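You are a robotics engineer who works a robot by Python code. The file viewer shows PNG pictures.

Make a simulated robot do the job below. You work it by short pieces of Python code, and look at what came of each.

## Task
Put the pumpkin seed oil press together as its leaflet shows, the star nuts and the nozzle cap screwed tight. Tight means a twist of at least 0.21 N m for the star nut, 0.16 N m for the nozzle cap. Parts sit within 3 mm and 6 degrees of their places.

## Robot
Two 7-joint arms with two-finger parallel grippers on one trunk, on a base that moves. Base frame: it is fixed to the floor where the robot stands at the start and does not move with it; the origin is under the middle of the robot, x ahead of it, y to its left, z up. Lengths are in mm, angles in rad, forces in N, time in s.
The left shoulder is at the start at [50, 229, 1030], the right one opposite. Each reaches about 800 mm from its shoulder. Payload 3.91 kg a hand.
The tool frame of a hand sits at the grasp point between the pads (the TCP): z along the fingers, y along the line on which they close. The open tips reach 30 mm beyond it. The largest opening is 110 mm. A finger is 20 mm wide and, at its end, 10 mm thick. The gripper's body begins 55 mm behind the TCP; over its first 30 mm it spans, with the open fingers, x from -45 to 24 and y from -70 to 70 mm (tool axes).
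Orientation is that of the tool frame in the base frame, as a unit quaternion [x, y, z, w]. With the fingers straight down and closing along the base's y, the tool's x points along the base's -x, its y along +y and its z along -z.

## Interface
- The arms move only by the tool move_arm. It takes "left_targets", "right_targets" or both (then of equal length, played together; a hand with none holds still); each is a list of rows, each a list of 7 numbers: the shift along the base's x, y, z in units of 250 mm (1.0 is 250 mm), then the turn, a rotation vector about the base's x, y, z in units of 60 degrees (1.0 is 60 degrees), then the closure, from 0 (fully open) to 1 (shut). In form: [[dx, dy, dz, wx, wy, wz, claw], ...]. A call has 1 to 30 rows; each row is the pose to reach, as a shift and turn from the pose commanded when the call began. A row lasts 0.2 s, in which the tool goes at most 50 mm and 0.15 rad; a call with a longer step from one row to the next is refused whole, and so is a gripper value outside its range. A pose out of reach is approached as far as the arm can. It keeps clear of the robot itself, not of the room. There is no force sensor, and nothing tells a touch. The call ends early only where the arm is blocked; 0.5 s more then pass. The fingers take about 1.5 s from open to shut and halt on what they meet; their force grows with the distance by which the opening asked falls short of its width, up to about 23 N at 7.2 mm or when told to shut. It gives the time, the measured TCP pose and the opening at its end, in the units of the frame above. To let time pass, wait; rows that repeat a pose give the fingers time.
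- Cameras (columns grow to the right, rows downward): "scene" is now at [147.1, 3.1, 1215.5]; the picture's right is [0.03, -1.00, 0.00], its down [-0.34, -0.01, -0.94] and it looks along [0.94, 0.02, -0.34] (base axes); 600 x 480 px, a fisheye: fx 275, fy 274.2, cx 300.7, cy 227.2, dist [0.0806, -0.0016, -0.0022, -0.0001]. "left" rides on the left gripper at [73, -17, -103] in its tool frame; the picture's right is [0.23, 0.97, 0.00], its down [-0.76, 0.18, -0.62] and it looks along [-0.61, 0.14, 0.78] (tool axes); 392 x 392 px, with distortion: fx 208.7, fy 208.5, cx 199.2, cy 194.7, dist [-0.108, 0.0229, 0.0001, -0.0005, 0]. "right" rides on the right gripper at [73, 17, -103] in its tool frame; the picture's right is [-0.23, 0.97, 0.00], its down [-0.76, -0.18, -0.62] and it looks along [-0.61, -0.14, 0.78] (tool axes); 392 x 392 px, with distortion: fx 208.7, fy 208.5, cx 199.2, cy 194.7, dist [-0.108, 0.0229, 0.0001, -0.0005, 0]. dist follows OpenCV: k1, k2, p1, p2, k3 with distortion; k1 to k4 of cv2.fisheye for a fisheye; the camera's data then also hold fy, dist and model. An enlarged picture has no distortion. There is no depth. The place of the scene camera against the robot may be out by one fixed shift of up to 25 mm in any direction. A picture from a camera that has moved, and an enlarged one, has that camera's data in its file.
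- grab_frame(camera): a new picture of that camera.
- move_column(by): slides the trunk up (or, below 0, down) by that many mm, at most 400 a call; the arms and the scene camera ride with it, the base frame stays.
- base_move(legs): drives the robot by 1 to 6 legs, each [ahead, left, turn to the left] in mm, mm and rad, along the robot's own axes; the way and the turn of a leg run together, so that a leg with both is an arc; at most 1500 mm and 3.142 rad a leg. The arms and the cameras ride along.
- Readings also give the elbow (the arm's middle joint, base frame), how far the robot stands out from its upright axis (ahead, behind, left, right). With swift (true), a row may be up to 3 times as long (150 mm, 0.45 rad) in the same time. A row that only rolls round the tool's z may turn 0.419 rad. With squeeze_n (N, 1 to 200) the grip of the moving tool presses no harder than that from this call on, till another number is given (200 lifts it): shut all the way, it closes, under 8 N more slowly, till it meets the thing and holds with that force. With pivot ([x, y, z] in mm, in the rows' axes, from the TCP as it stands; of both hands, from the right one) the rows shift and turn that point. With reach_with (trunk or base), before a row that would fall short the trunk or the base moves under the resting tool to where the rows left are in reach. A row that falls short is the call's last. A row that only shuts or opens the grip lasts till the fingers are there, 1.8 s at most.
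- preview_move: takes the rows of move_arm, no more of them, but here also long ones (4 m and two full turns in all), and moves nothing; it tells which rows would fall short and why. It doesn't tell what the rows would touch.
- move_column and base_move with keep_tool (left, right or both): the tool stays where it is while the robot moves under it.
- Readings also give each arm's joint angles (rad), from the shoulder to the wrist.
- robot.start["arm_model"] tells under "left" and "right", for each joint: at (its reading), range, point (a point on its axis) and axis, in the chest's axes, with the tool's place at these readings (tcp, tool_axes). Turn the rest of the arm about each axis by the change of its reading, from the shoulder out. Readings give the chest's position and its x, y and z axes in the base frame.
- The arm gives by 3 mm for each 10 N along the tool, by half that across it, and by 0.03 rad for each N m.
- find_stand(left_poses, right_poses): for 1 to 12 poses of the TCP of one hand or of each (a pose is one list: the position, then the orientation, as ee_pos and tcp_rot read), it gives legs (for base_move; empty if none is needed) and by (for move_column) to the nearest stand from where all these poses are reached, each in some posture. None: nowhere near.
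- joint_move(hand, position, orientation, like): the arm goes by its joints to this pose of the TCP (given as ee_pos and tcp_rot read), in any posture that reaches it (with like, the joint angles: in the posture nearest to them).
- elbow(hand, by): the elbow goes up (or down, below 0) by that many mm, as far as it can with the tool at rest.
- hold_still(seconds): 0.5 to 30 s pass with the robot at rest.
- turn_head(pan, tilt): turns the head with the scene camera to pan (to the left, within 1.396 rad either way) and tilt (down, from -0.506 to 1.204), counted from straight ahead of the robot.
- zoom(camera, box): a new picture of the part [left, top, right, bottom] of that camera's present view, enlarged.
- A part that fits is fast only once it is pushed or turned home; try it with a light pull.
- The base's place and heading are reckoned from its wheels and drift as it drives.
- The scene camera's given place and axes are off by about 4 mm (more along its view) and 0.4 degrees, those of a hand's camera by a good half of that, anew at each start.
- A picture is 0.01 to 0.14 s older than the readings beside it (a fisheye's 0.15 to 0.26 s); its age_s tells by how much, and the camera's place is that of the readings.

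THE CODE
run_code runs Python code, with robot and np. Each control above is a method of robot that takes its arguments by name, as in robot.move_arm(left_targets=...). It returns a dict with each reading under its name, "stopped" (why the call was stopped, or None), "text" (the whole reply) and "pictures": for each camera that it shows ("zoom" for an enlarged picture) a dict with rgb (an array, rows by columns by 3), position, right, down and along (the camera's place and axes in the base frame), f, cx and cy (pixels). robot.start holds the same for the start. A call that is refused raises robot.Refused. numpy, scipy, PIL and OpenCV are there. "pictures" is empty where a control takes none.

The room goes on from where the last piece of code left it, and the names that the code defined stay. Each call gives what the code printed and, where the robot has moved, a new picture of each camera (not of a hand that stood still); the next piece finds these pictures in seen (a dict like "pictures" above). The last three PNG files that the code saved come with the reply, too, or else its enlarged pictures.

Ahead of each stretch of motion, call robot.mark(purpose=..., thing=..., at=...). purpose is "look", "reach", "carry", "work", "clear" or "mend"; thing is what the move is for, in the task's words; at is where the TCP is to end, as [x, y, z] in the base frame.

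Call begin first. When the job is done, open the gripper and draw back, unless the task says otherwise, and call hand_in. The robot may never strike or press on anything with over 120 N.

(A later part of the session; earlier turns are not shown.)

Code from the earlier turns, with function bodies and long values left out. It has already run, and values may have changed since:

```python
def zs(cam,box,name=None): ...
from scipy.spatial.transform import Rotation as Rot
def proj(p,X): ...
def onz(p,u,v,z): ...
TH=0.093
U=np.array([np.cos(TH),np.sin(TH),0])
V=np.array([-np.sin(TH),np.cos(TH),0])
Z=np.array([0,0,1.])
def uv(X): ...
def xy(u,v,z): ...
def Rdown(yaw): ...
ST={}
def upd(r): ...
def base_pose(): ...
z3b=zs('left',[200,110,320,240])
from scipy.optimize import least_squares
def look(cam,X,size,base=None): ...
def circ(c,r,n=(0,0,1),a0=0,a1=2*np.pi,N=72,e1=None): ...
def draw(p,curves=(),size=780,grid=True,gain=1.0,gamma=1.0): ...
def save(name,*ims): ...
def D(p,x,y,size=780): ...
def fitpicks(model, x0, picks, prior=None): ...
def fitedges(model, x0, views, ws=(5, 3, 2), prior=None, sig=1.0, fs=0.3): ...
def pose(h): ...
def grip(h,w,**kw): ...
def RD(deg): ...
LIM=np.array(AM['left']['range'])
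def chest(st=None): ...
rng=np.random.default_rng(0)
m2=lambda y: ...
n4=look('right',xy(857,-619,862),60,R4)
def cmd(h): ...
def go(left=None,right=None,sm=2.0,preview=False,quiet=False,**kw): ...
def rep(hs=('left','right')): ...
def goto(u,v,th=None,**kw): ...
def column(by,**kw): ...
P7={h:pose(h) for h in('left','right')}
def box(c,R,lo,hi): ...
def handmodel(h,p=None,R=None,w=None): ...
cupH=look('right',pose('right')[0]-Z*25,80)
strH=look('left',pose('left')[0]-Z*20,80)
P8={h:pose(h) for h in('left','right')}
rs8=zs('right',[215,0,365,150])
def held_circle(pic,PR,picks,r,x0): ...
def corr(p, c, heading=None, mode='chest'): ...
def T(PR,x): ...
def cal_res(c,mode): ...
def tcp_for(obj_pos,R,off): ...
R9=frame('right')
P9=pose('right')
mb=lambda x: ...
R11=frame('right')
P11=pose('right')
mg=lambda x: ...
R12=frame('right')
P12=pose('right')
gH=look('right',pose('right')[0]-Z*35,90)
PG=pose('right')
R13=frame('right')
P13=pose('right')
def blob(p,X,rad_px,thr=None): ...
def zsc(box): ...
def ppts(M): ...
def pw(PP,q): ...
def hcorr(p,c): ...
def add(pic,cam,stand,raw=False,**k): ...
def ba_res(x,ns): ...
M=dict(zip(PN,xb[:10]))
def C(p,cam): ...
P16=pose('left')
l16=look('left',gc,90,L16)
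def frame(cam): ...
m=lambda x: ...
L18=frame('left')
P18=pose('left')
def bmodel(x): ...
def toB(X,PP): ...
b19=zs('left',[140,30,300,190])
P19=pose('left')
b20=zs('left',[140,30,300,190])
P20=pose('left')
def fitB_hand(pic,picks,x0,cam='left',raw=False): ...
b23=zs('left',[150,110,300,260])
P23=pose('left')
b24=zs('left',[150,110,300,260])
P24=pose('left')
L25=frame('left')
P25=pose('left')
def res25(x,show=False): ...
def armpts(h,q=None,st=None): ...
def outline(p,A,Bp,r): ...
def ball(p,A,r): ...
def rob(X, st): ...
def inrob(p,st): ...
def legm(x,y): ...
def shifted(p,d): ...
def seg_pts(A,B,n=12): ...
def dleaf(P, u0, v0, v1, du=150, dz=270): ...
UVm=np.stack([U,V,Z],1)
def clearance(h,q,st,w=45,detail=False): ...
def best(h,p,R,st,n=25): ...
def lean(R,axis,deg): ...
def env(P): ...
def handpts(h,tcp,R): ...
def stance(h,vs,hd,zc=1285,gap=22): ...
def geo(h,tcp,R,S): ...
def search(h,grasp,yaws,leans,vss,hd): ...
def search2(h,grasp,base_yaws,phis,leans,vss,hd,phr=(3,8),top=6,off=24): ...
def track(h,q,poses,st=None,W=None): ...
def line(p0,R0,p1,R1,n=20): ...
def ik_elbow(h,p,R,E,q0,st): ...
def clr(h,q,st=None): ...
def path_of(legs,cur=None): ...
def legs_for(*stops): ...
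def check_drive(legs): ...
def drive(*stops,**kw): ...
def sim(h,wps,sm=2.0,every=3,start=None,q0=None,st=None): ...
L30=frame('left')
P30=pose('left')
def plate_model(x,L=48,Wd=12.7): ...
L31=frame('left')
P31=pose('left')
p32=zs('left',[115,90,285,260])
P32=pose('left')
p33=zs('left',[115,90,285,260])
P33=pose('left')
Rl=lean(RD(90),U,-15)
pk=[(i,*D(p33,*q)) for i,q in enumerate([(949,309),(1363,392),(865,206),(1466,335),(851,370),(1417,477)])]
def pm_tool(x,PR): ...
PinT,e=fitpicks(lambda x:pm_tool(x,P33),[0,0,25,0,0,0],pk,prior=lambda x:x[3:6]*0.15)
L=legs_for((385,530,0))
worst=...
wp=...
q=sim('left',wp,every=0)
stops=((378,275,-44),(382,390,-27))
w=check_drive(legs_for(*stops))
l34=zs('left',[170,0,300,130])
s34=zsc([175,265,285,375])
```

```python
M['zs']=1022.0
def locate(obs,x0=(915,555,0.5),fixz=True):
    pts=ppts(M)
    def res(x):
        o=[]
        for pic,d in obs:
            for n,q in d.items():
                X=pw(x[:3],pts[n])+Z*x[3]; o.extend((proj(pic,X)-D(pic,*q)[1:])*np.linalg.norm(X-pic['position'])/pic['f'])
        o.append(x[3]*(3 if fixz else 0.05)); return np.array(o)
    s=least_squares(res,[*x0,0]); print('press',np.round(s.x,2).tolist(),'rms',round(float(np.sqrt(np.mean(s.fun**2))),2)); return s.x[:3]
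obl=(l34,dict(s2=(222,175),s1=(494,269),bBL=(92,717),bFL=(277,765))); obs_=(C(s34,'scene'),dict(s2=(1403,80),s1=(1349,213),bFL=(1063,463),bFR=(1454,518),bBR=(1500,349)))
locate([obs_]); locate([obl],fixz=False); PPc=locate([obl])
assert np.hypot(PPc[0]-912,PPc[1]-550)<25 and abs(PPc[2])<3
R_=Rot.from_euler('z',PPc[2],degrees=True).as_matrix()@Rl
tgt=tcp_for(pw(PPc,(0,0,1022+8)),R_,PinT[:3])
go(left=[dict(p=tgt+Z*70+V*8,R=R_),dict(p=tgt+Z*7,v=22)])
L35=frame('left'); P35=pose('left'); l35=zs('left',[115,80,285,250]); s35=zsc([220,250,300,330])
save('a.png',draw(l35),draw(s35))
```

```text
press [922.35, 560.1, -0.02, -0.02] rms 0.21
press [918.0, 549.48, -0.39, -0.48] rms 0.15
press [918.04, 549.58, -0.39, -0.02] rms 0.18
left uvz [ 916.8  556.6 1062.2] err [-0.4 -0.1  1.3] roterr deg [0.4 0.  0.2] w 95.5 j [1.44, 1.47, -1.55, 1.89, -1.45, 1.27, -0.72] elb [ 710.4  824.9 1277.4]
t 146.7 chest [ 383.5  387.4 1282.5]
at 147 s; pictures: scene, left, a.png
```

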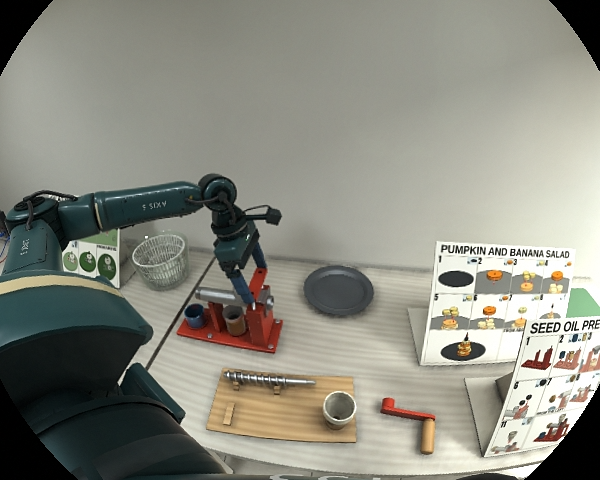

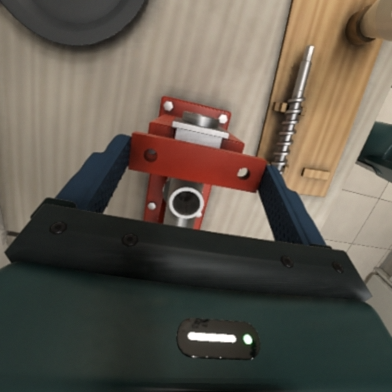

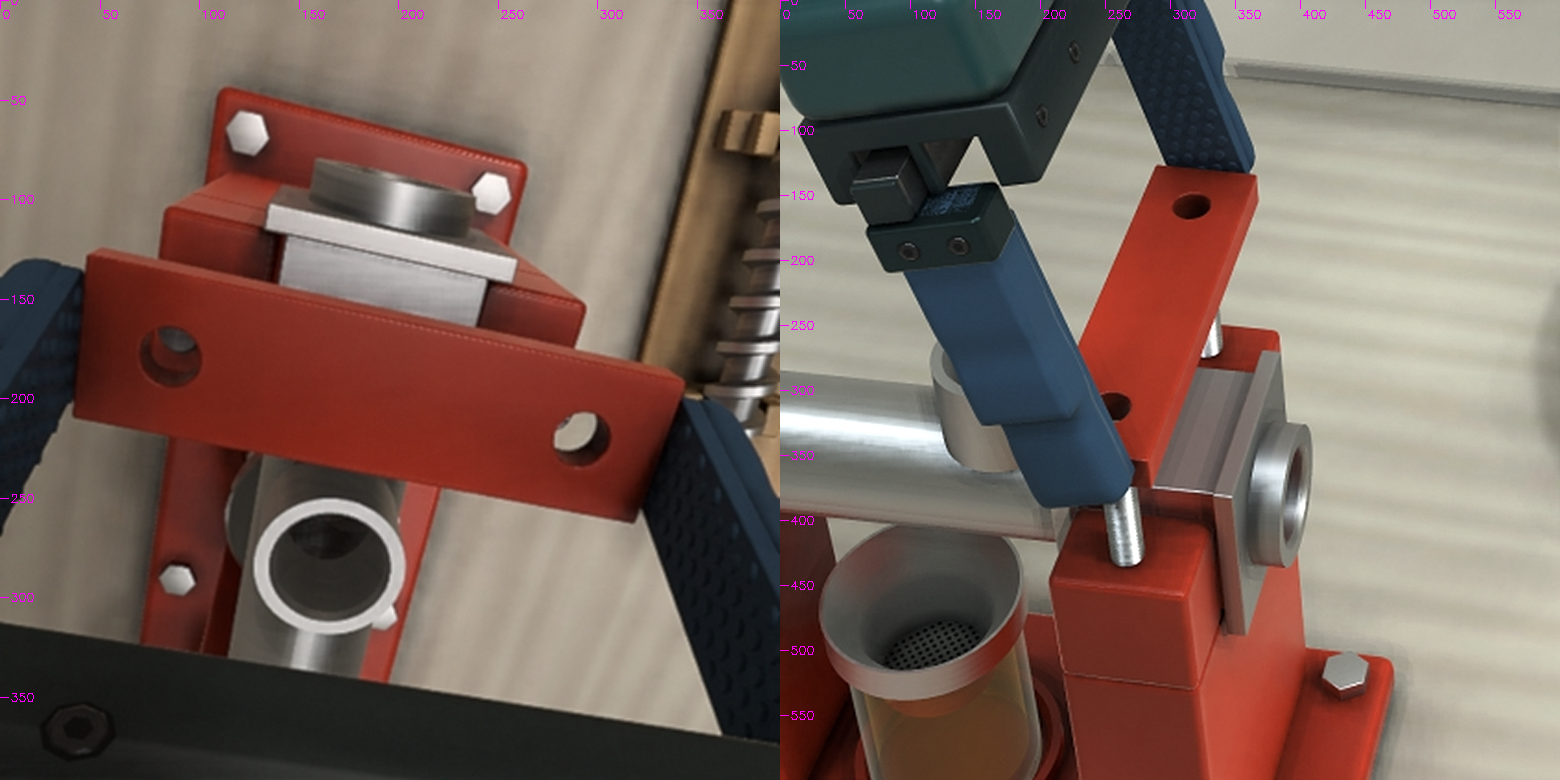

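```python
h1=zs('left',[120,122,185,187]); h2=zs('left',[210,140,275,205])
def plate_circles(PR,r=4.75):
    Rr=PR[1]@Rot.from_rotvec(np.radians(PinT[3:6])).as_matrix()@(Rl.T@UVm); c=T(PR,PinT[:3])
    return c,Rr,[circ(c+Rr@np.array([a,0,z]),r,n=Rr[:,2]) for z in(0,-8) for a in(34,-34)]
def res(x):
    o=[]
    for q,X in[((247,132),(40,-29.3,866.5)),((491,192),(-40,-29.3,866.5)),((177,579),(40,131.8,866.5)),((164,208),(42.5,-16.4,990)),((587,305),(-42.5,-16.4,990))]:
        X=pw(x[:3],X)+Z*x[3]; o.extend((proj(l35,X)-D(l35,*q)[1:])*np.linalg.norm(X-l35['position'])/l35['f'])
    return np.array(o)
s_=least_squares(res,[*PPc,0]); print(s_.x,s_.fun)
c,Rr,cs=plate_circles(P35); print('plate',uv(c),np.degrees(np.arctan2(*uv(Rr[:,0])[[1,0]])),'normal',np.round(uv(Rr[:,2]),3).tolist())
sts=[circ(pw(s_.x[:3],(a,0,1022+s_.x[3])),3.2) for a in(34,-34)]
save('a.png',draw(h1,cs+sts,gamma=.7),draw(h2,cs+sts,gamma=.7))
```

```text
[919.4 550.   -0.4  -0.2] [-0.3 -0.2  0.1  0.  -0.3  1.   1.2 -0.3 -0.8 -0.5]
plate [ 917.7  549.6 1038.3] -0.1731508476065138 normal [0.003, -0.014, 1.0]
at 147 s; pictures: a.png
```

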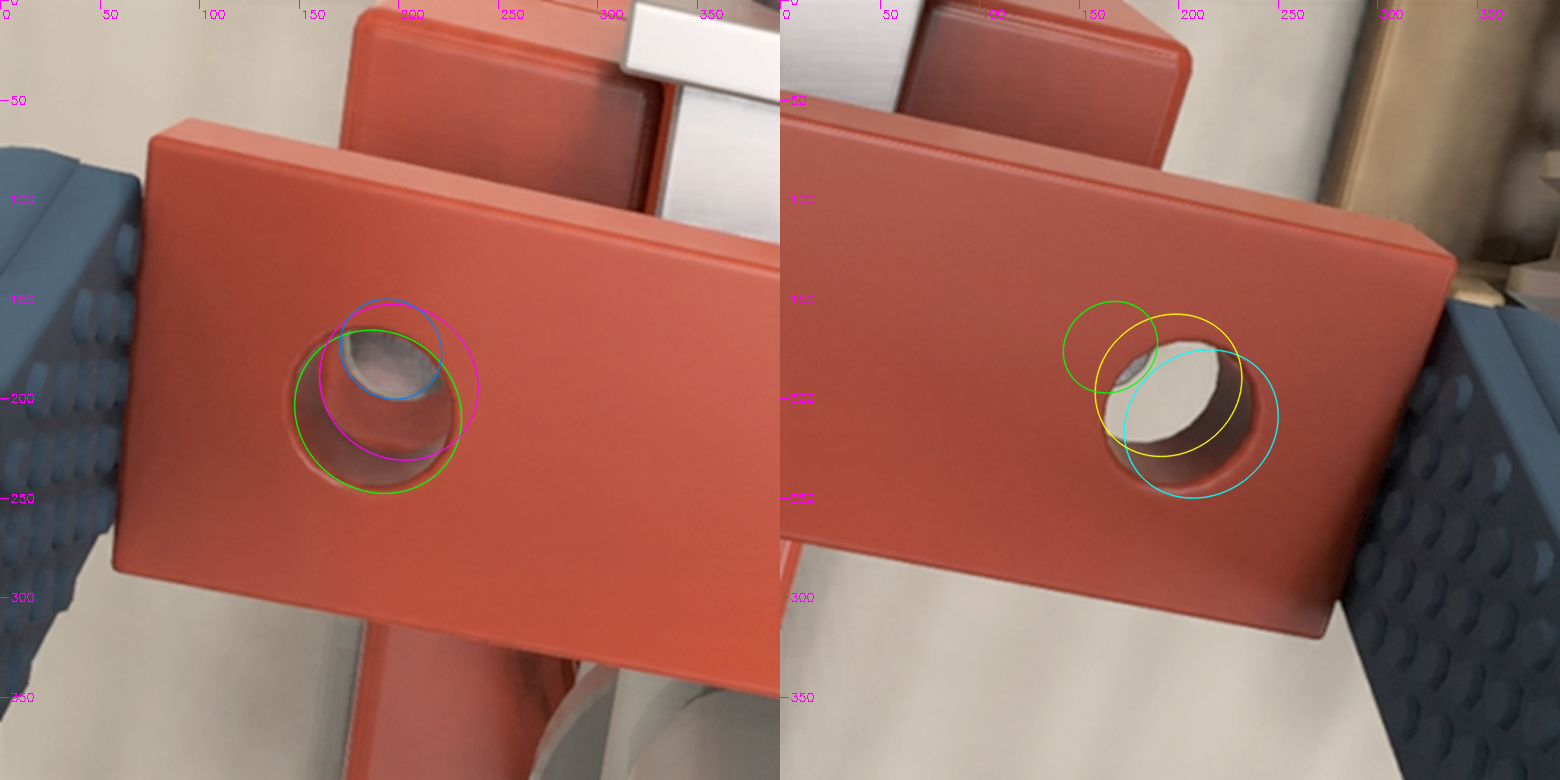

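```python
pk=[(0,*D(h1,369,407)),(1,*D(h2,1182,417)),(2,*D(h1,149,139)),(4,*D(h1,112,572)),(3,*D(h2,1457,259)),(5,*D(h2,1322,640))]
xp,e=fitpicks(lambda y:plate_model(y[:4],47.86,12.79),[917.7,549.6,1038,0],pk); print('plate',np.round(xp,2).tolist(),e)
s2=onz(*D(h1,392,349),1022); s1=onz(*D(h2,1107,345),1022); print(uv(s2),uv(s1),np.linalg.norm(s2-s1),'mid',uv((s1+s2)/2),'yaw',np.degrees(np.arctan2(*uv(s2-s1)[[1,0]])))
```

```text
plate [918.36, 550.01, 1036.14, 0.05] 0.11297031661873085
[ 953.3  549.6 1022. ] [ 885.7  550.1 1022. ] 67.58113266507362 mid [ 919.5  549.9 1022. ] yaw -0.37722759493754693
at 147 s; pictures: none, as the robot has not moved
```

```python
goal=P35[0]+xy(1.1,-0.1,0)
go(left=[dict(d=xy(1.2,-0.1,-4),R=Rot.from_euler('z',-0.45,degrees=True).as_matrix()@cmd('left')[1],t=1.5)],sm=0.5)
err=goal-pose('left')[0]; err[2]=0; print('left to do',uv(err))
go(left=[dict(d=err*0.6+Z*-2,t=1),dict(d=Z*-7,v=4)],sm=0.5)
h1=zs('left',[120,122,185,187]); h2=zs('left',[210,140,275,205]); save('a.png',draw(h1,gamma=.7),draw(h2,gamma=.7))
```

```text
left uvz [ 918.   555.3 1057.1] err [-0.4 -1.2  0.2] roterr deg [0.3 0.  0.2] w 95.5 j [1.43, 1.46, -1.55, 1.88, -1.45, 1.26, -0.74] elb [ 713.7  822.6 1275.4]
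t 147.6 chest [ 383.4  387.4 1282.5]
left to do [-0.1  1.1  0. ]
left uvz [ 918.   557.3 1048.1] err [-0.3  0.   0.2] roterr deg [0.3 0.  0.2] w 95.5 j [1.41, 1.46, -1.56, 1.88, -1.46, 1.24, -0.74] elb [ 714.1  820.3 1273. ]
t 148.6 chest [ 383.5  387.4 1282.5]
at 149 s; pictures: scene, left, a.png
```

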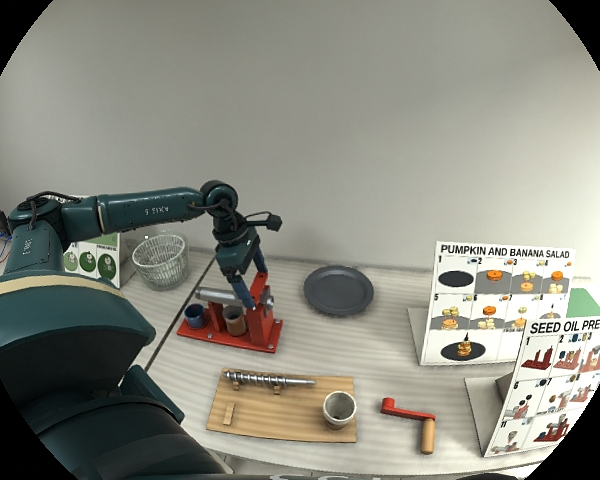

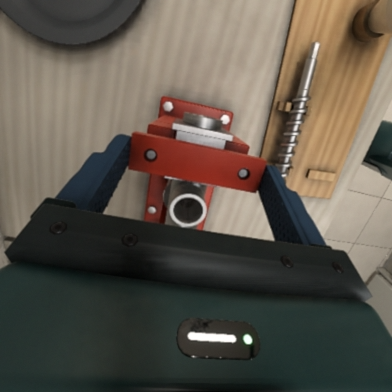

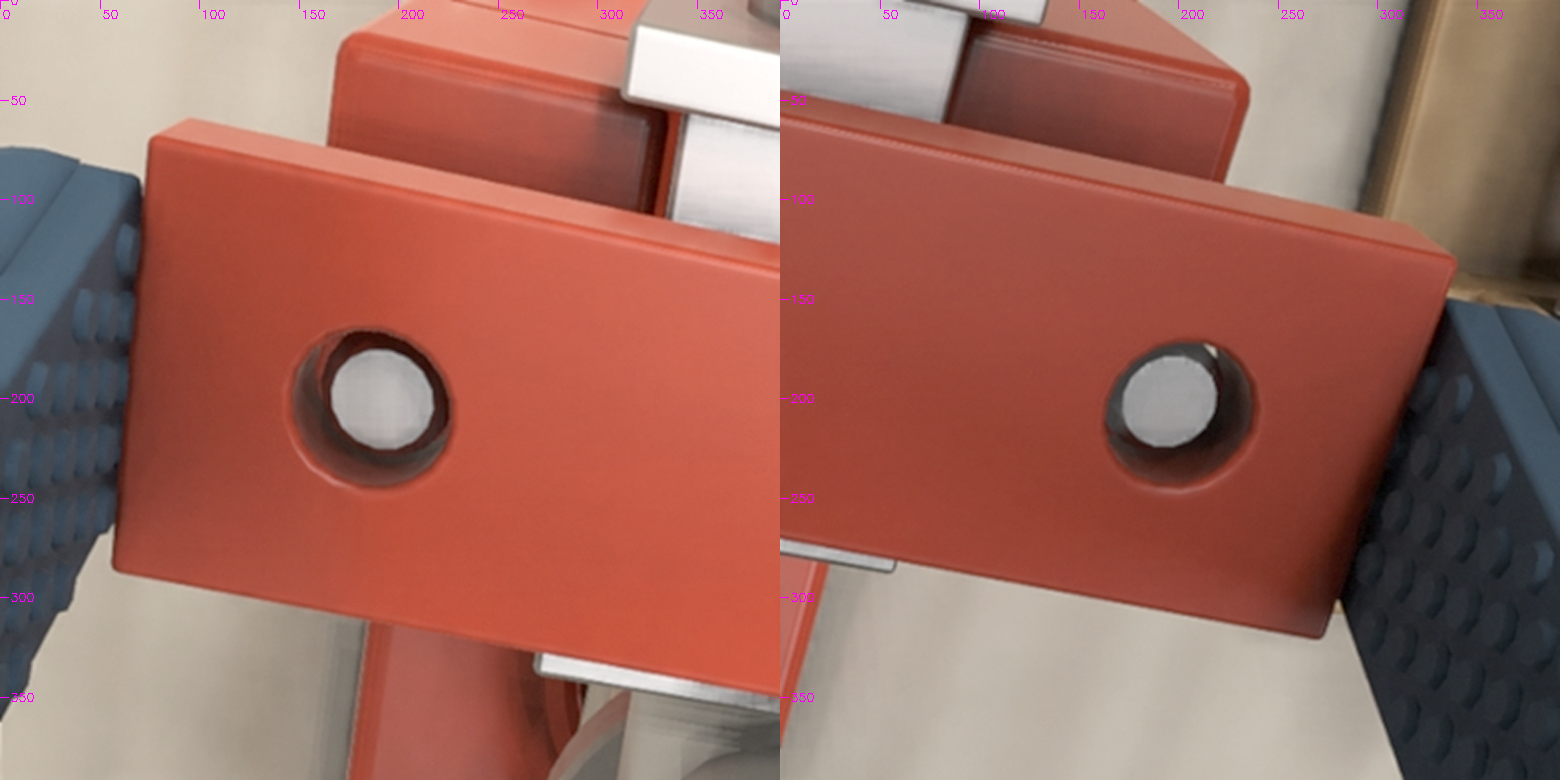

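```python
go(left=[dict(d=Z*-12,v=8),dict(d=Z*-5.5,v=4)],sm=1.0)
e=pose('left')[0]-cmd('left')[0]
if e[2]<1.0: go(left=[dict(d=Z*-2,t=1)],sm=0.5)
l36=zs('left',[115,80,285,250]); s36=zsc([220,250,300,330]); P36=pose('left')
save('a.png',draw(l36),draw(s36))
```

```text
left uvz [ 919.1  558.4 1033.2] err [0.8 1.1 2.8] roterr deg [ 0.1 -0.1  0.2] w 95.5 j [1.38, 1.45, -1.58, 1.86, -1.47, 1.19, -0.75] elb [ 715.7  820.8 1269.8]
t 149.5 chest [ 383.9  388.9 1283.1]
at 150 s; pictures: scene, left, a.png
```

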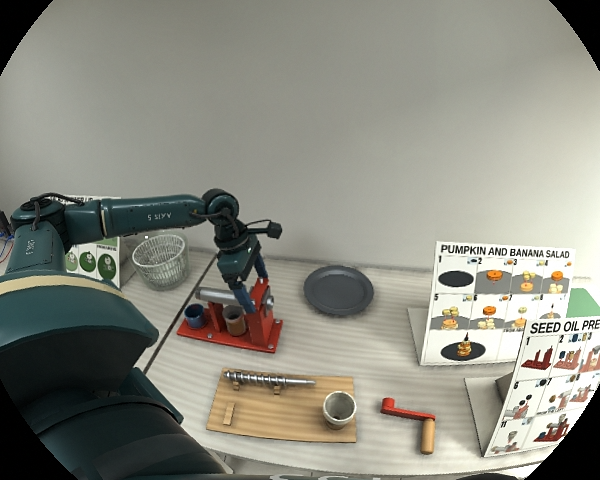

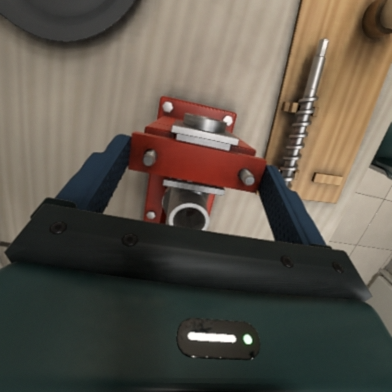

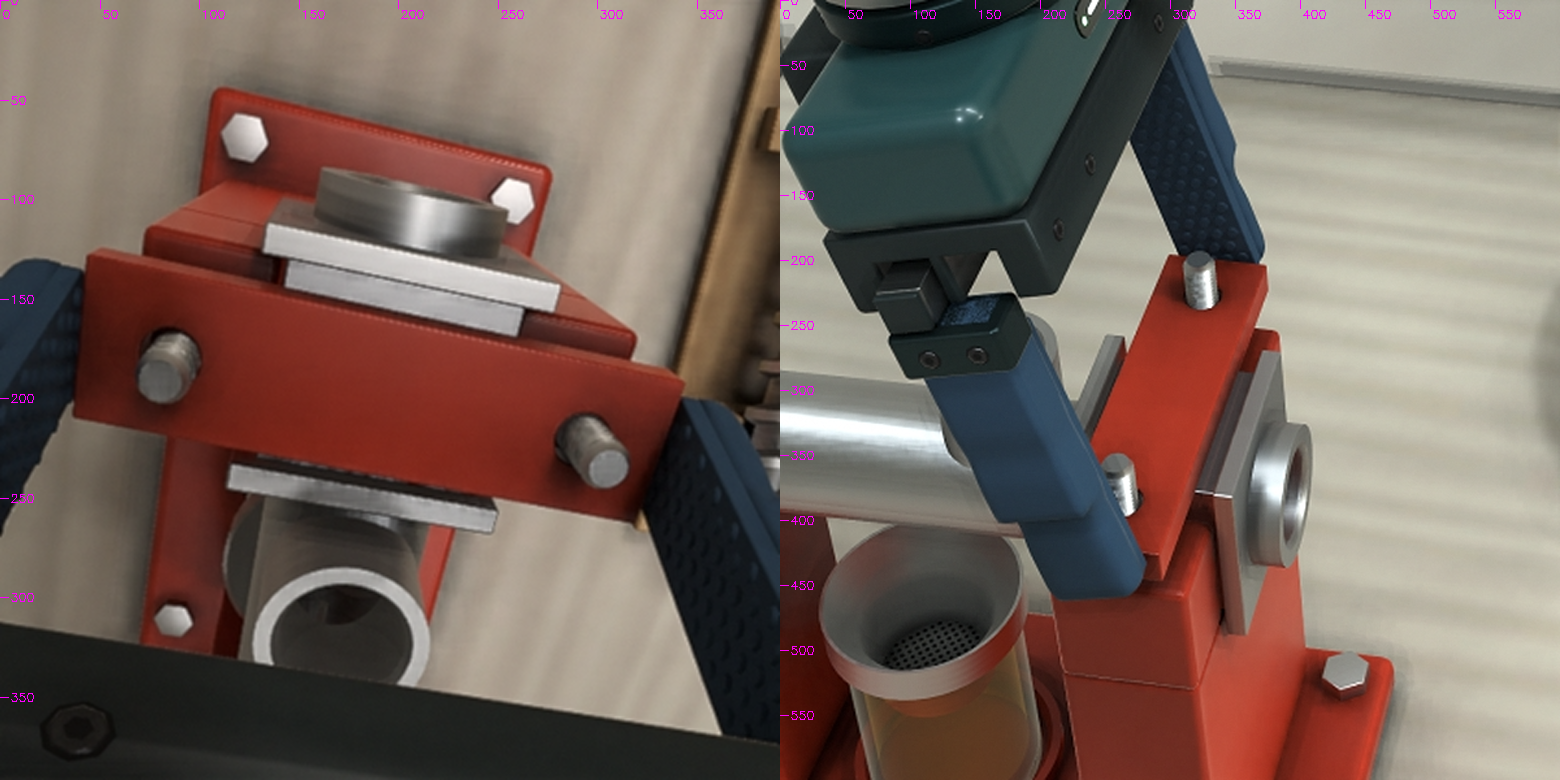

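```python
def rpos(x,y,z):
    b=base_pose(); c,s_=np.cos(b[2]),np.sin(b[2]); return np.array([b[0]+c*x-s_*y,b[1]+s_*x+c*y,z])
def RR(deg): return Rdown(base_pose()[2]+np.radians(deg))
robot.mark(purpose='clear',thing='clamp plate',at=list(rpos(430,200,1215)))
go(left=[dict(d=Z*2,w=108,t=2)],sm=0.5,quiet=True)
go(left=[dict(d=-Rl[:,2]*55,v=25),dict(p=rpos(430,200,1215),R=RR(90),w=60)],right=[dict(t=2),dict(p=rpos(400,-260,1235),R=RR(-90))])
s37=zsc([175,265,285,375])
stops=((376,-470,-25),)
EDGE=608
w=check_drive(legs_for(*stops)); assert min(w.values())>10
robot.mark(purpose='reach',thing='star nut',at=list(xy(857,-619,888)))
upd(robot.turn_head(pan=0.0,tilt=0.55))
drive(*stops); rep()
save('a.png',draw(s37))
```

```text
left uvz [ 854.8  378.7 1215.7] err [0.1 0.7 0.7] roterr deg [ 0.3 -0.2  0.3] w 59.7 j [1.82, 0.84, -1.48, 1.86, -1.33, 1.79, -0.51] elb [ 821.2  670.8 1334.8]
right uvz [ 623.7  -19.8 1237.2] err [1.7 0.2 2.2] roterr deg [ 0.1  0.2 -0.1] w 62.3 j [2.24, 1.0, -1.92, 1.94, -1.16, 1.67, -0.67] elb [ 343.4 -128.  1385.4]
t 154.1 chest [ 384.9  388.4 1280.9]
clearances {'thigh': 93, 'tleg': 15, 'left': 149, 'lefttip': 83, 'right': 201, 'righttip': 192}
base [ 385.8 -463.3] -25.3
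left uvz [ 859.1 -466.1 1216.5] err [0. 0. 0.] roterr deg [0. 0. 0.] w 59.7 j [1.82, 0.83, -1.48, 1.86, -1.33, 1.79, -0.51] elb [ 816.3 -175.9 1336.6]
right uvz [ 635.5 -868.3 1236.5] err [0. 0. 0.] roterr deg [0. 0. 0.] w 62.3 j [2.24, 1.0, -1.91, 1.94, -1.16, 1.67, -0.67] elb [ 359.9 -982.8 1390.6]
t 162.7 chest [ 386.6 -464.4 1282.1]
at 163 s; pictures: scene, right, left, a.png
```

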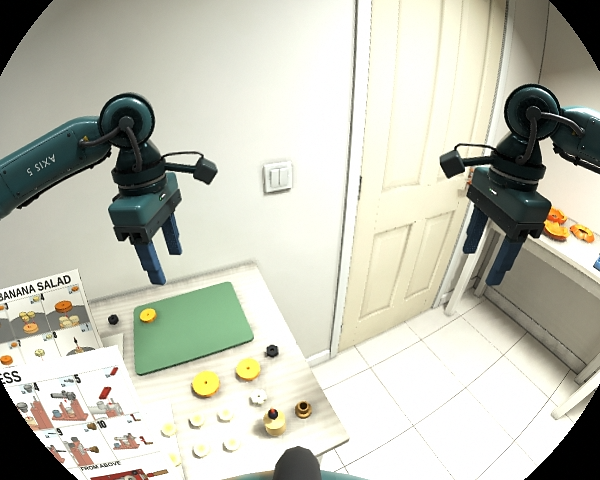

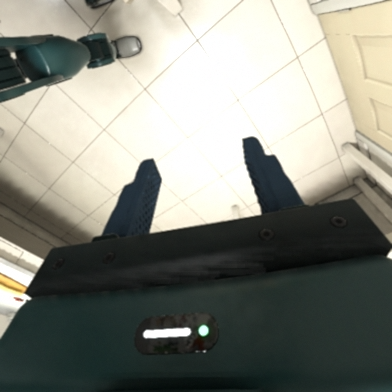

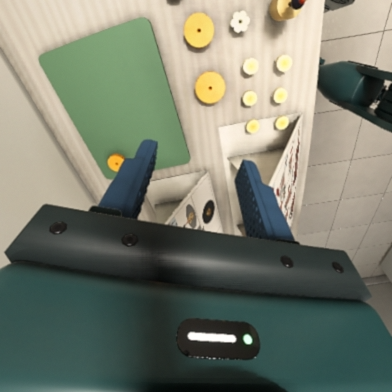

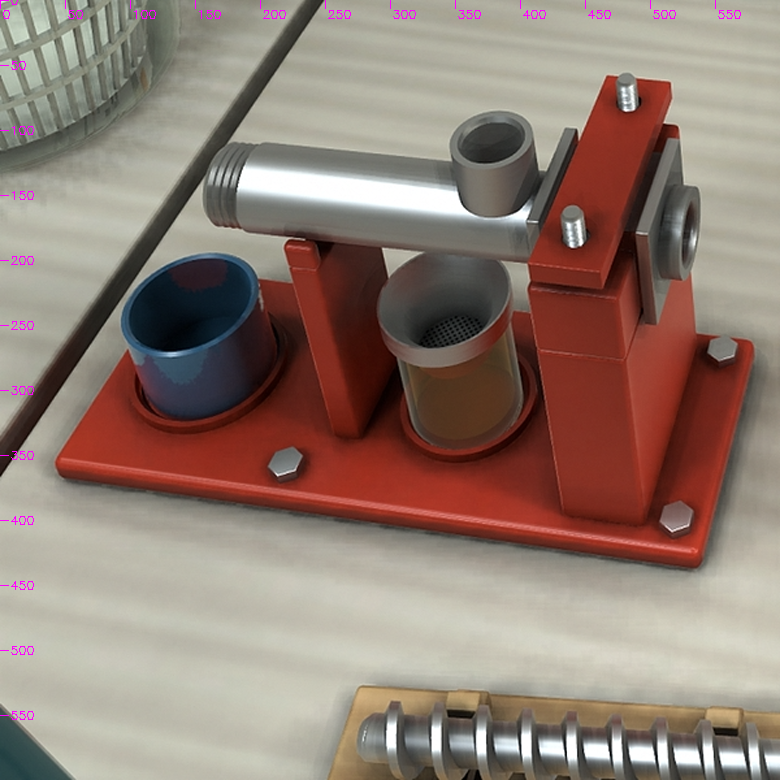

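```python
L38=seen['left']
print('flower',uv(onz(L38,240,21,870)),'edge',uv(onz(L38,320,50,850)),uv(onz(L38,310,130,850)),'board corner',uv(onz(L38,150,19,856)))
n38=zsc([250,330,330,430]); nn=C(n38,'scene'); print('scene nut',uv(onz(C(frame('scene'),'scene'),272,349,868)))
def star(c,ang,R1=16.5,R0=14.2,N=121,n=None,e1=None):
    t=np.linspace(0,2*np.pi,N); r=(R1+R0)/2+(R1-R0)/2*np.cos(6*t); a=t+np.radians(ang)
    e1=U if e1 is None else e1; e2=V if n is None else np.cross(n,e1)
    return np.array(c)+np.outer(r*np.cos(a),e1)+np.outer(r*np.sin(a),e2)
ms=lambda x:[star(xy(x[0],x[1],868.5),x[2],x[3],x[4])]
pk=[(0,*D(n4,*q)) for q in[(1044,390),(1105,541),(1245,549),(1390,378),(1355,218),(1190,204),(1113,290),(1072,480),(1175,548),(1315,470),(1373,300),(1275,211)]]
best_=min((fitpicks(ms,[859.7,-615.3,a0,16.5,14.3],pk) for a0 in(0,20,40)),key=lambda t:t[1]); print(best_)
NUT=best_[0]
save('a.png',draw(n4,ms(NUT)),draw(n38))
```

```text
flower [ 769.3 -550.2  870. ] edge [ 615.7 -478.4  850. ] [ 622.2 -311.4  850. ] board corner [ 923.1 -586.6  856. ]
scene nut [ 875.3 -610.9  868. ]
(array([ 860.1, -616.5,   43.3,   15.3,   13.3]), np.float64(0.2830982425159877))
at 163 s; pictures: a.png
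```

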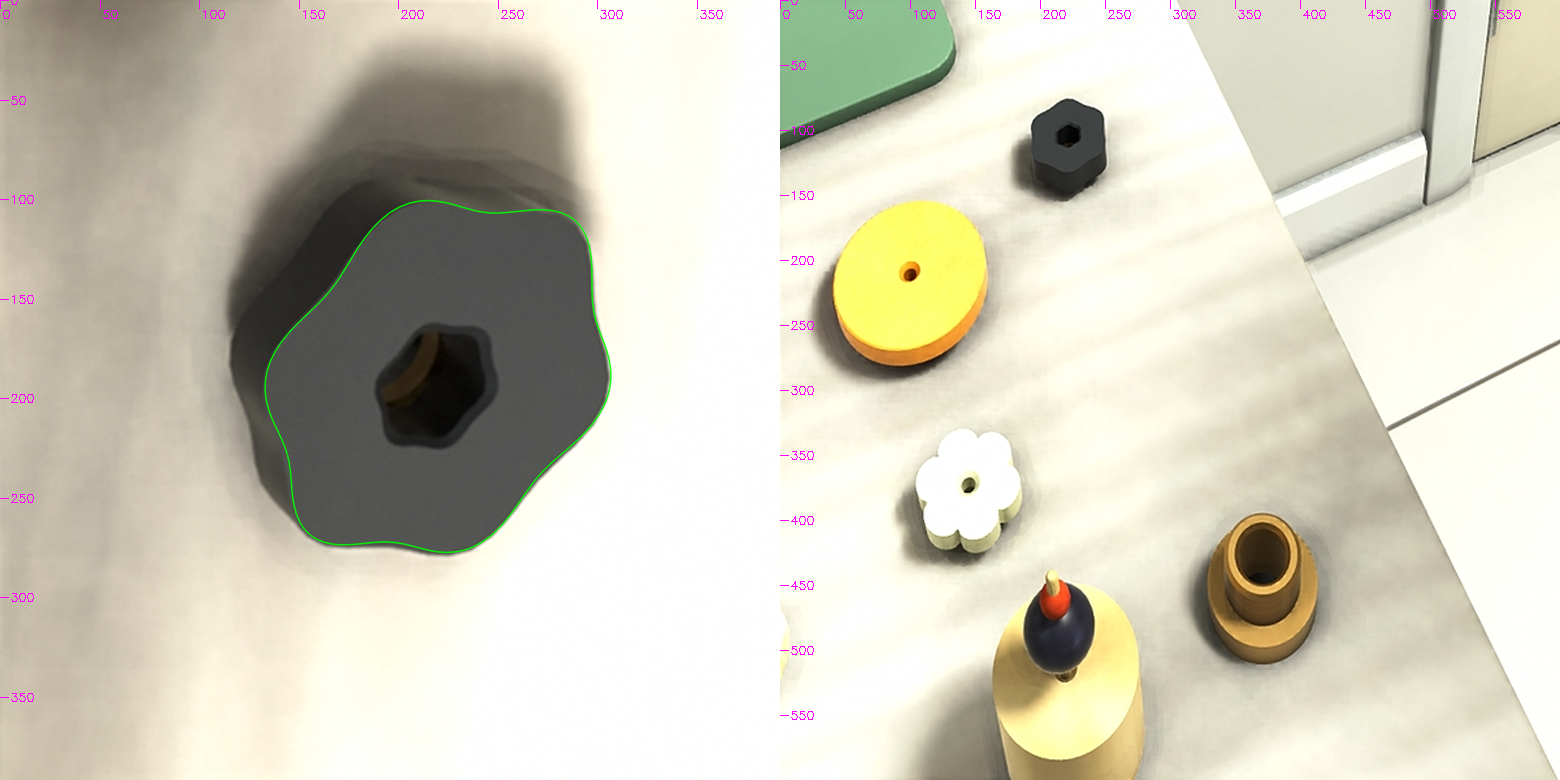

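```python
EDGE=616
N1=xy(870,-617.5,0)
robot.mark(purpose='reach',thing='star nut',at=list(N1+Z*885))
wp=[dict(p=N1+Z*1060+V*20,R=RD(43.3),w=46),dict(p=N1+Z*925,v=35)]
sim('left',wp,every=0); go(left=wp)
L39=frame('left'); P39=pose('left'); n39=look('left',N1+Z*865,50,L39)
def fit_star(pic,z,x0,ws=(10,5,2),**k):
    m=lambda x:[star(xy(x[0],x[1],z),x[2],15.2,13.4)]
    x,e=fitedges(m,x0,[(0,pic)],ws=ws,**k); return x,e,m
save('a.png',draw(n39,[star(N1+Z*868.5,43.3,15.2,13.4)],gamma=.7))
```

```text
worst {'fore': 40, 'upper': 34, 'hand': 129, 'tip': 45, 'lim': 0.24, 'err': -0.0}
left uvz [ 870.3 -617.3  924.3] err [ 0.3  0.2 -0.7] roterr deg [ 0.  -0.4  0.1] w 46.2 j [1.32, 0.32, -1.74, 1.32, -1.75, 1.28, -0.89] elb [ 827.3 -332.6 1203.5]
t 165.3 chest [ 387.  -465.6 1279.9]
at 165 s; pictures: scene, left, a.png
```

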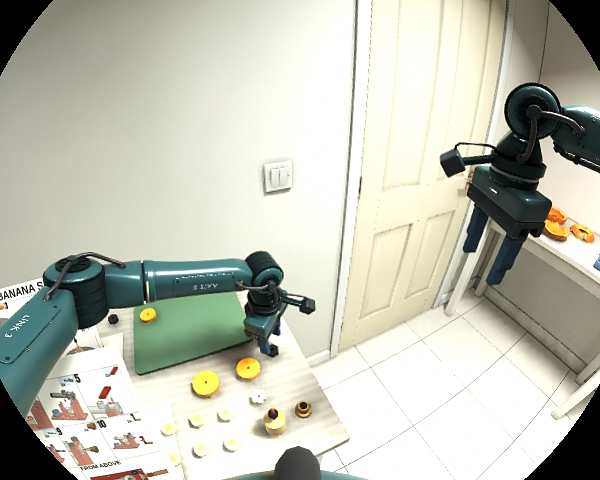

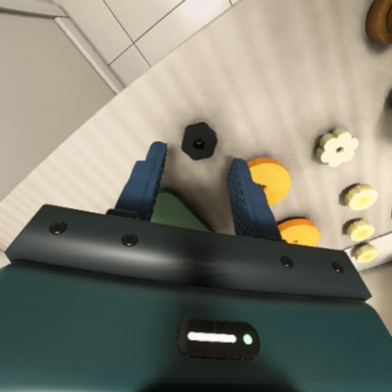

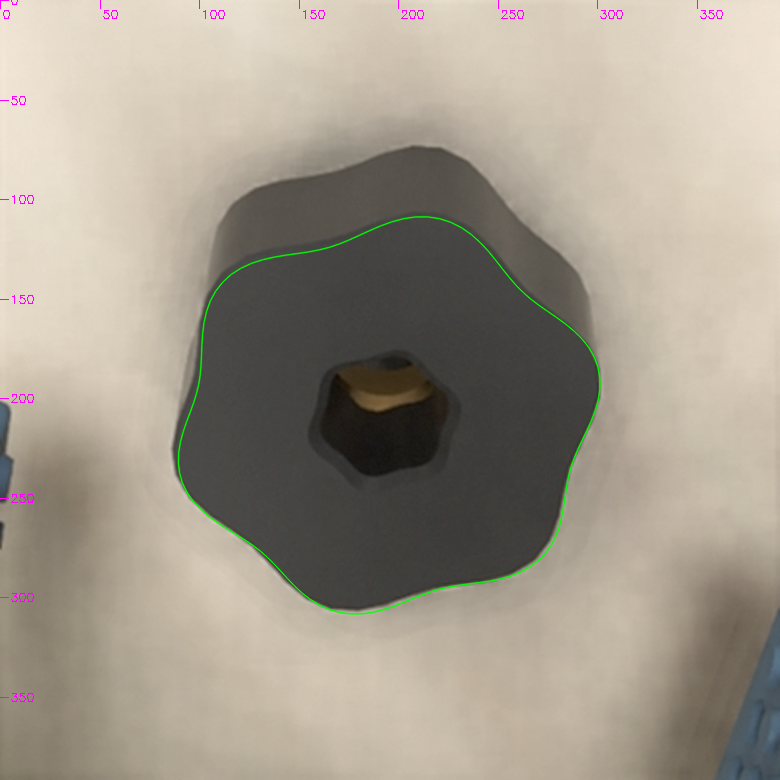

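```python
q=sim('left',[dict(p=N1+Z*885,v=15)],every=0); k=clr('left',q)
if min(k['fore'],k['upper'])<25:
    upd(robot.elbow(hand='left',by=35)); print(uv(ST['left_elbow'])); q=sim('left',[dict(p=N1+Z*885,v=15)],every=0)
go(left=[dict(p=N1+Z*885.5,v=15)],sm=1.0)
n40=look('left',N1+Z*865,60); save('a.png',draw(n40,handmodel('left')[:2],gamma=.7))
```

```text
worst {'fore': 17, 'upper': 11, 'hand': 89, 'tip': 5, 'lim': 0.68, 'err': -0.1}
[ 828.4 -348.7 1239. ]
worst {'fore': 48, 'upper': 45, 'hand': 89, 'tip': 5, 'lim': 0.59, 'err': -0.1}
left uvz [ 868.3 -617.8  885. ] err [-1.7 -0.3 -0.5] roterr deg [ 0.  -0.4  0.1] w 46.2 j [1.39, 0.25, -1.98, 1.24, -1.61, 1.09, -0.9] elb [ 823.9 -355.7 1218.9]
t 167.5 chest [ 387.  -465.8 1279.9]
at 167 s; pictures: scene, left, a.png
```

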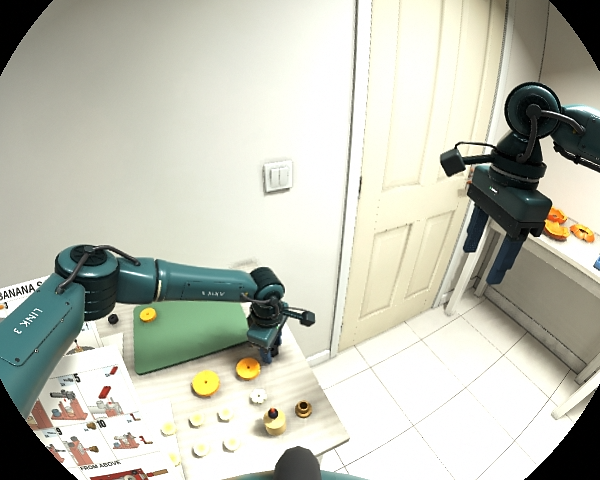

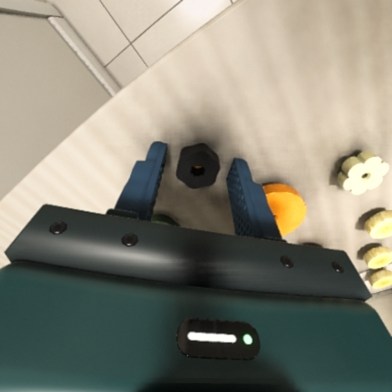

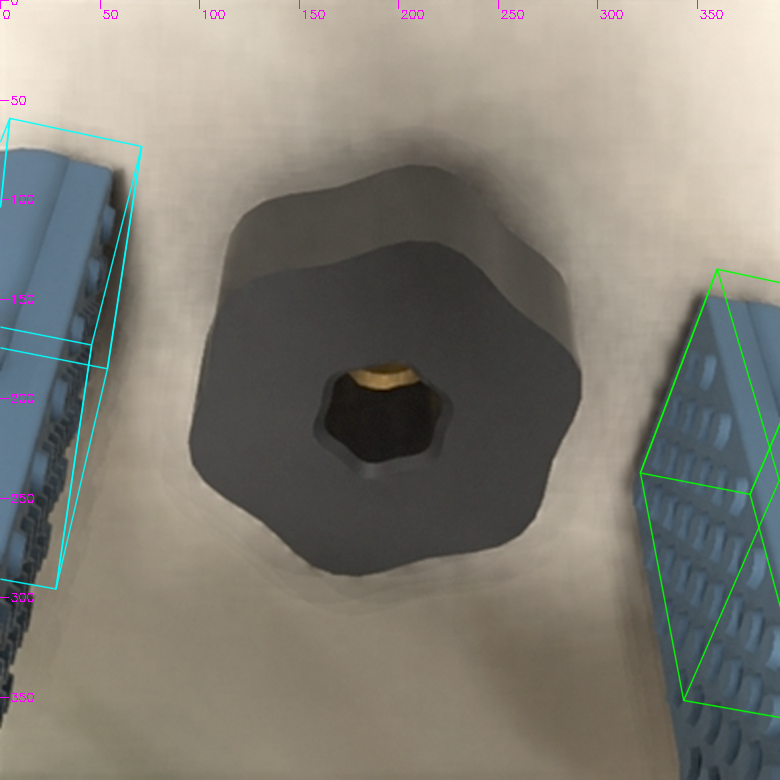

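```python
def camintool(PR,p):
    A=np.stack([p['right'],p['down'],p['along']],1); return PR[1].T@(p['position']-PR[0]),PR[1].T@A
prs={'left':[(P7['left'],strH),(P16,l16),(P18,L18),(P19,b19),(P20,b20),(P23,b23),(P24,b24),(P25,L25),(P30,L30),(P31,L31),(P32,p32),(P33,p33),(P35,L35),(P36,l36),(P39,L39),(pose('left'),n40)],
     'right':[(P7['right'],cupH),(P8['right'],rs8),(P9,R9),(P11,R11),(P12,R12),(PG,gH),(P13,R13)]}
CT={}
for h,L in prs.items():
    ts=np.array([camintool(*x)[0] for x in L]); Rs=Rot.from_matrix([camintool(*x)[1] for x in L]); Rm=Rs.mean()
    CT[h]=(np.median(ts,0),Rm.as_matrix()); print(h,np.round(CT[h][0],2).tolist(),'sd',np.round(ts.std(0),2).tolist(),'rot sd deg',np.round(np.degrees((Rs*Rm.inv()).as_rotvec()).std(0),2).tolist())
print(camintool(pose('left'),n40)[0])
def tool_of(p,h):
    A=np.stack([p['right'],p['down'],p['along']],1); R=A@CT[h][1].T; R=Rot.from_matrix(R).as_matrix(); return p['position']-R@CT[h][0],R
fl=zs('left',[130,125,200,195]); fr=zs('left',[205,135,275,205])
PRl=tool_of(fl,'left'); hm=handmodel('left',*PRl)[:2]
save('a.png',draw(fl,hm,gamma=.7),draw(fr,hm,gamma=.7))
```

```text
left [73.91, -17.51, -102.45] sd [0.87, 0.75, 0.86] rot sd deg [0.08, 0.06, 0.08]
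right [72.63, 17.0, -102.95] sd [0.96, 0.95, 0.43] rot sd deg [0.04, 0.05, 0.03]
[  71.7  -17.8 -102.5]
at 167 s; pictures: a.png
```

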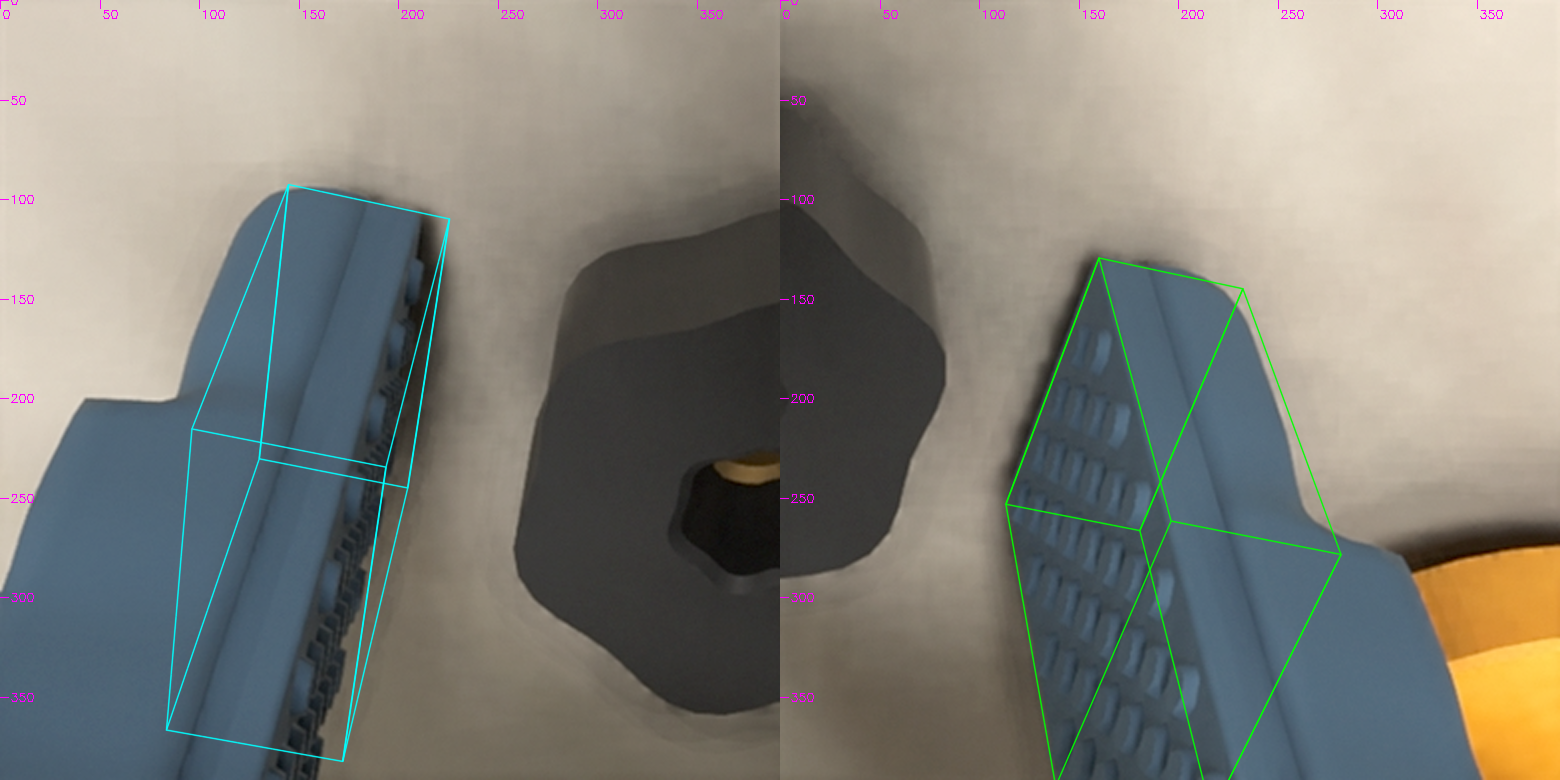

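```python
CT['left']=(np.array([73.8,-16.7,-102.5]),CT['left'][1])
PRl=tool_of(n40,'left')
m=lambda x:[star(xy(x[0],x[1],x[3]),x[2],15.2,13.4)]
pk=[(0,*D(n40,*q)) for q in[(189,445),(265,525),(355,576),(450,556),(530,525),(555,455),(581,385),(505,300),(420,241),(330,262),(250,277),(202,360)]]
x,e=fitpicks(m,[870,-617.5,43.3,868.5],pk); print(x,e)
off=PRl[1].T@(xy(x[0],x[1],x[3])-PRl[0]); print('nut top in tool',off)
if abs(off[0])>0.7: go(left=[dict(d=PRl[1][:,0]*off[0],t=1)],sm=0.5)
grip('left',0)
n41=look('left',N1+Z*865,60); PRl=tool_of(n41,'left')
save('a.png',draw(n41,handmodel('left',*PRl)[:2]+m(x),gamma=.7))
```

```text
[ 869.9 -619.    43.7  870.4] 0.16350137295023195
nut top in tool [ 1.9 -1.  14.6]
left uvz [ 868.4 -619.   884. ] err [-0.2 -0.2 -1.5] roterr deg [ 0.  -0.4  0. ] w 46.2 j [1.38, 0.24, -1.98, 1.24, -1.61, 1.09, -0.9] elb [ 822.3 -358.3 1213.1]
t 168.2 chest [ 387.  -465.8 1279.9]
left width 28.0
at 169 s; pictures: scene, left, a.png
```

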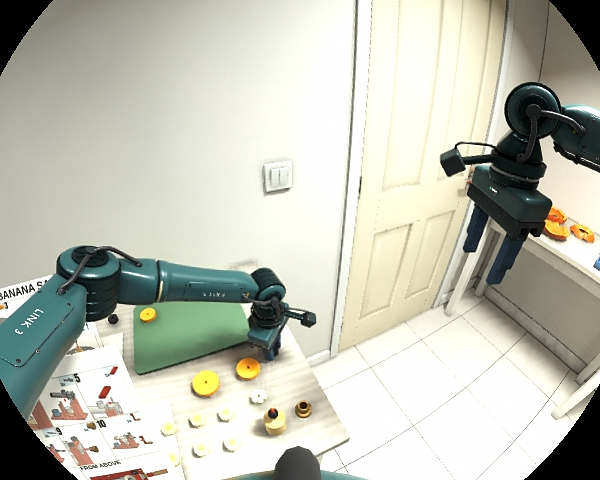

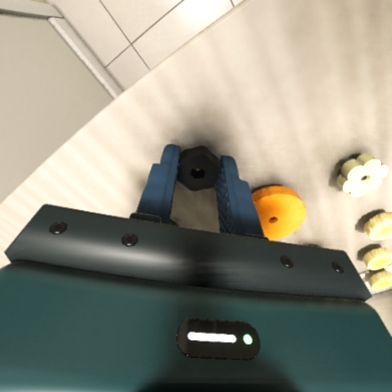

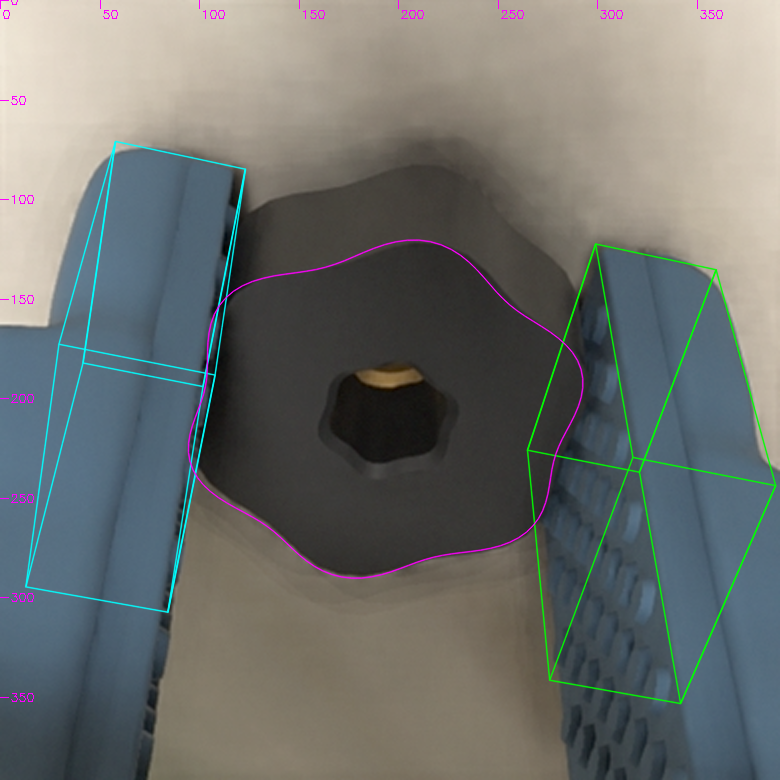

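```python
robot.mark(purpose='carry',thing='star nut',at=list(rpos(400,230,1230)))
go(left=[dict(d=Z*70,v=30),dict(p=xy(860,-560,1170)),dict(p=rpos(400,230,1230),R=RR(90))])
n42=zsc([75,280,165,370]); n42c=C(n42,'scene')
m=lambda x:[star(xy(x[0],x[1],868),x[2],15.6,13.7)]
l42=frame('left'); print(proj(l42,xy(1116,-214,868)))
save('a.png',draw(n42c,m([1116,-214,0]),gamma=.7),draw(z3b,gamma=.7))
```

```text
left uvz [ 845.2 -425.4 1229.7] err [-0.5  0.7 -0.3] roterr deg [-0.1 -0.1  0.1] w 28.0 j [2.11, 0.96, -1.76, 1.96, -1.19, 1.69, -0.57] elb [ 786.6 -132.4 1376.7]
t 172.1 chest [ 386.9 -465.9 1280.3]
[120.2 185.9]
at 172 s; pictures: scene, left, a.png
```

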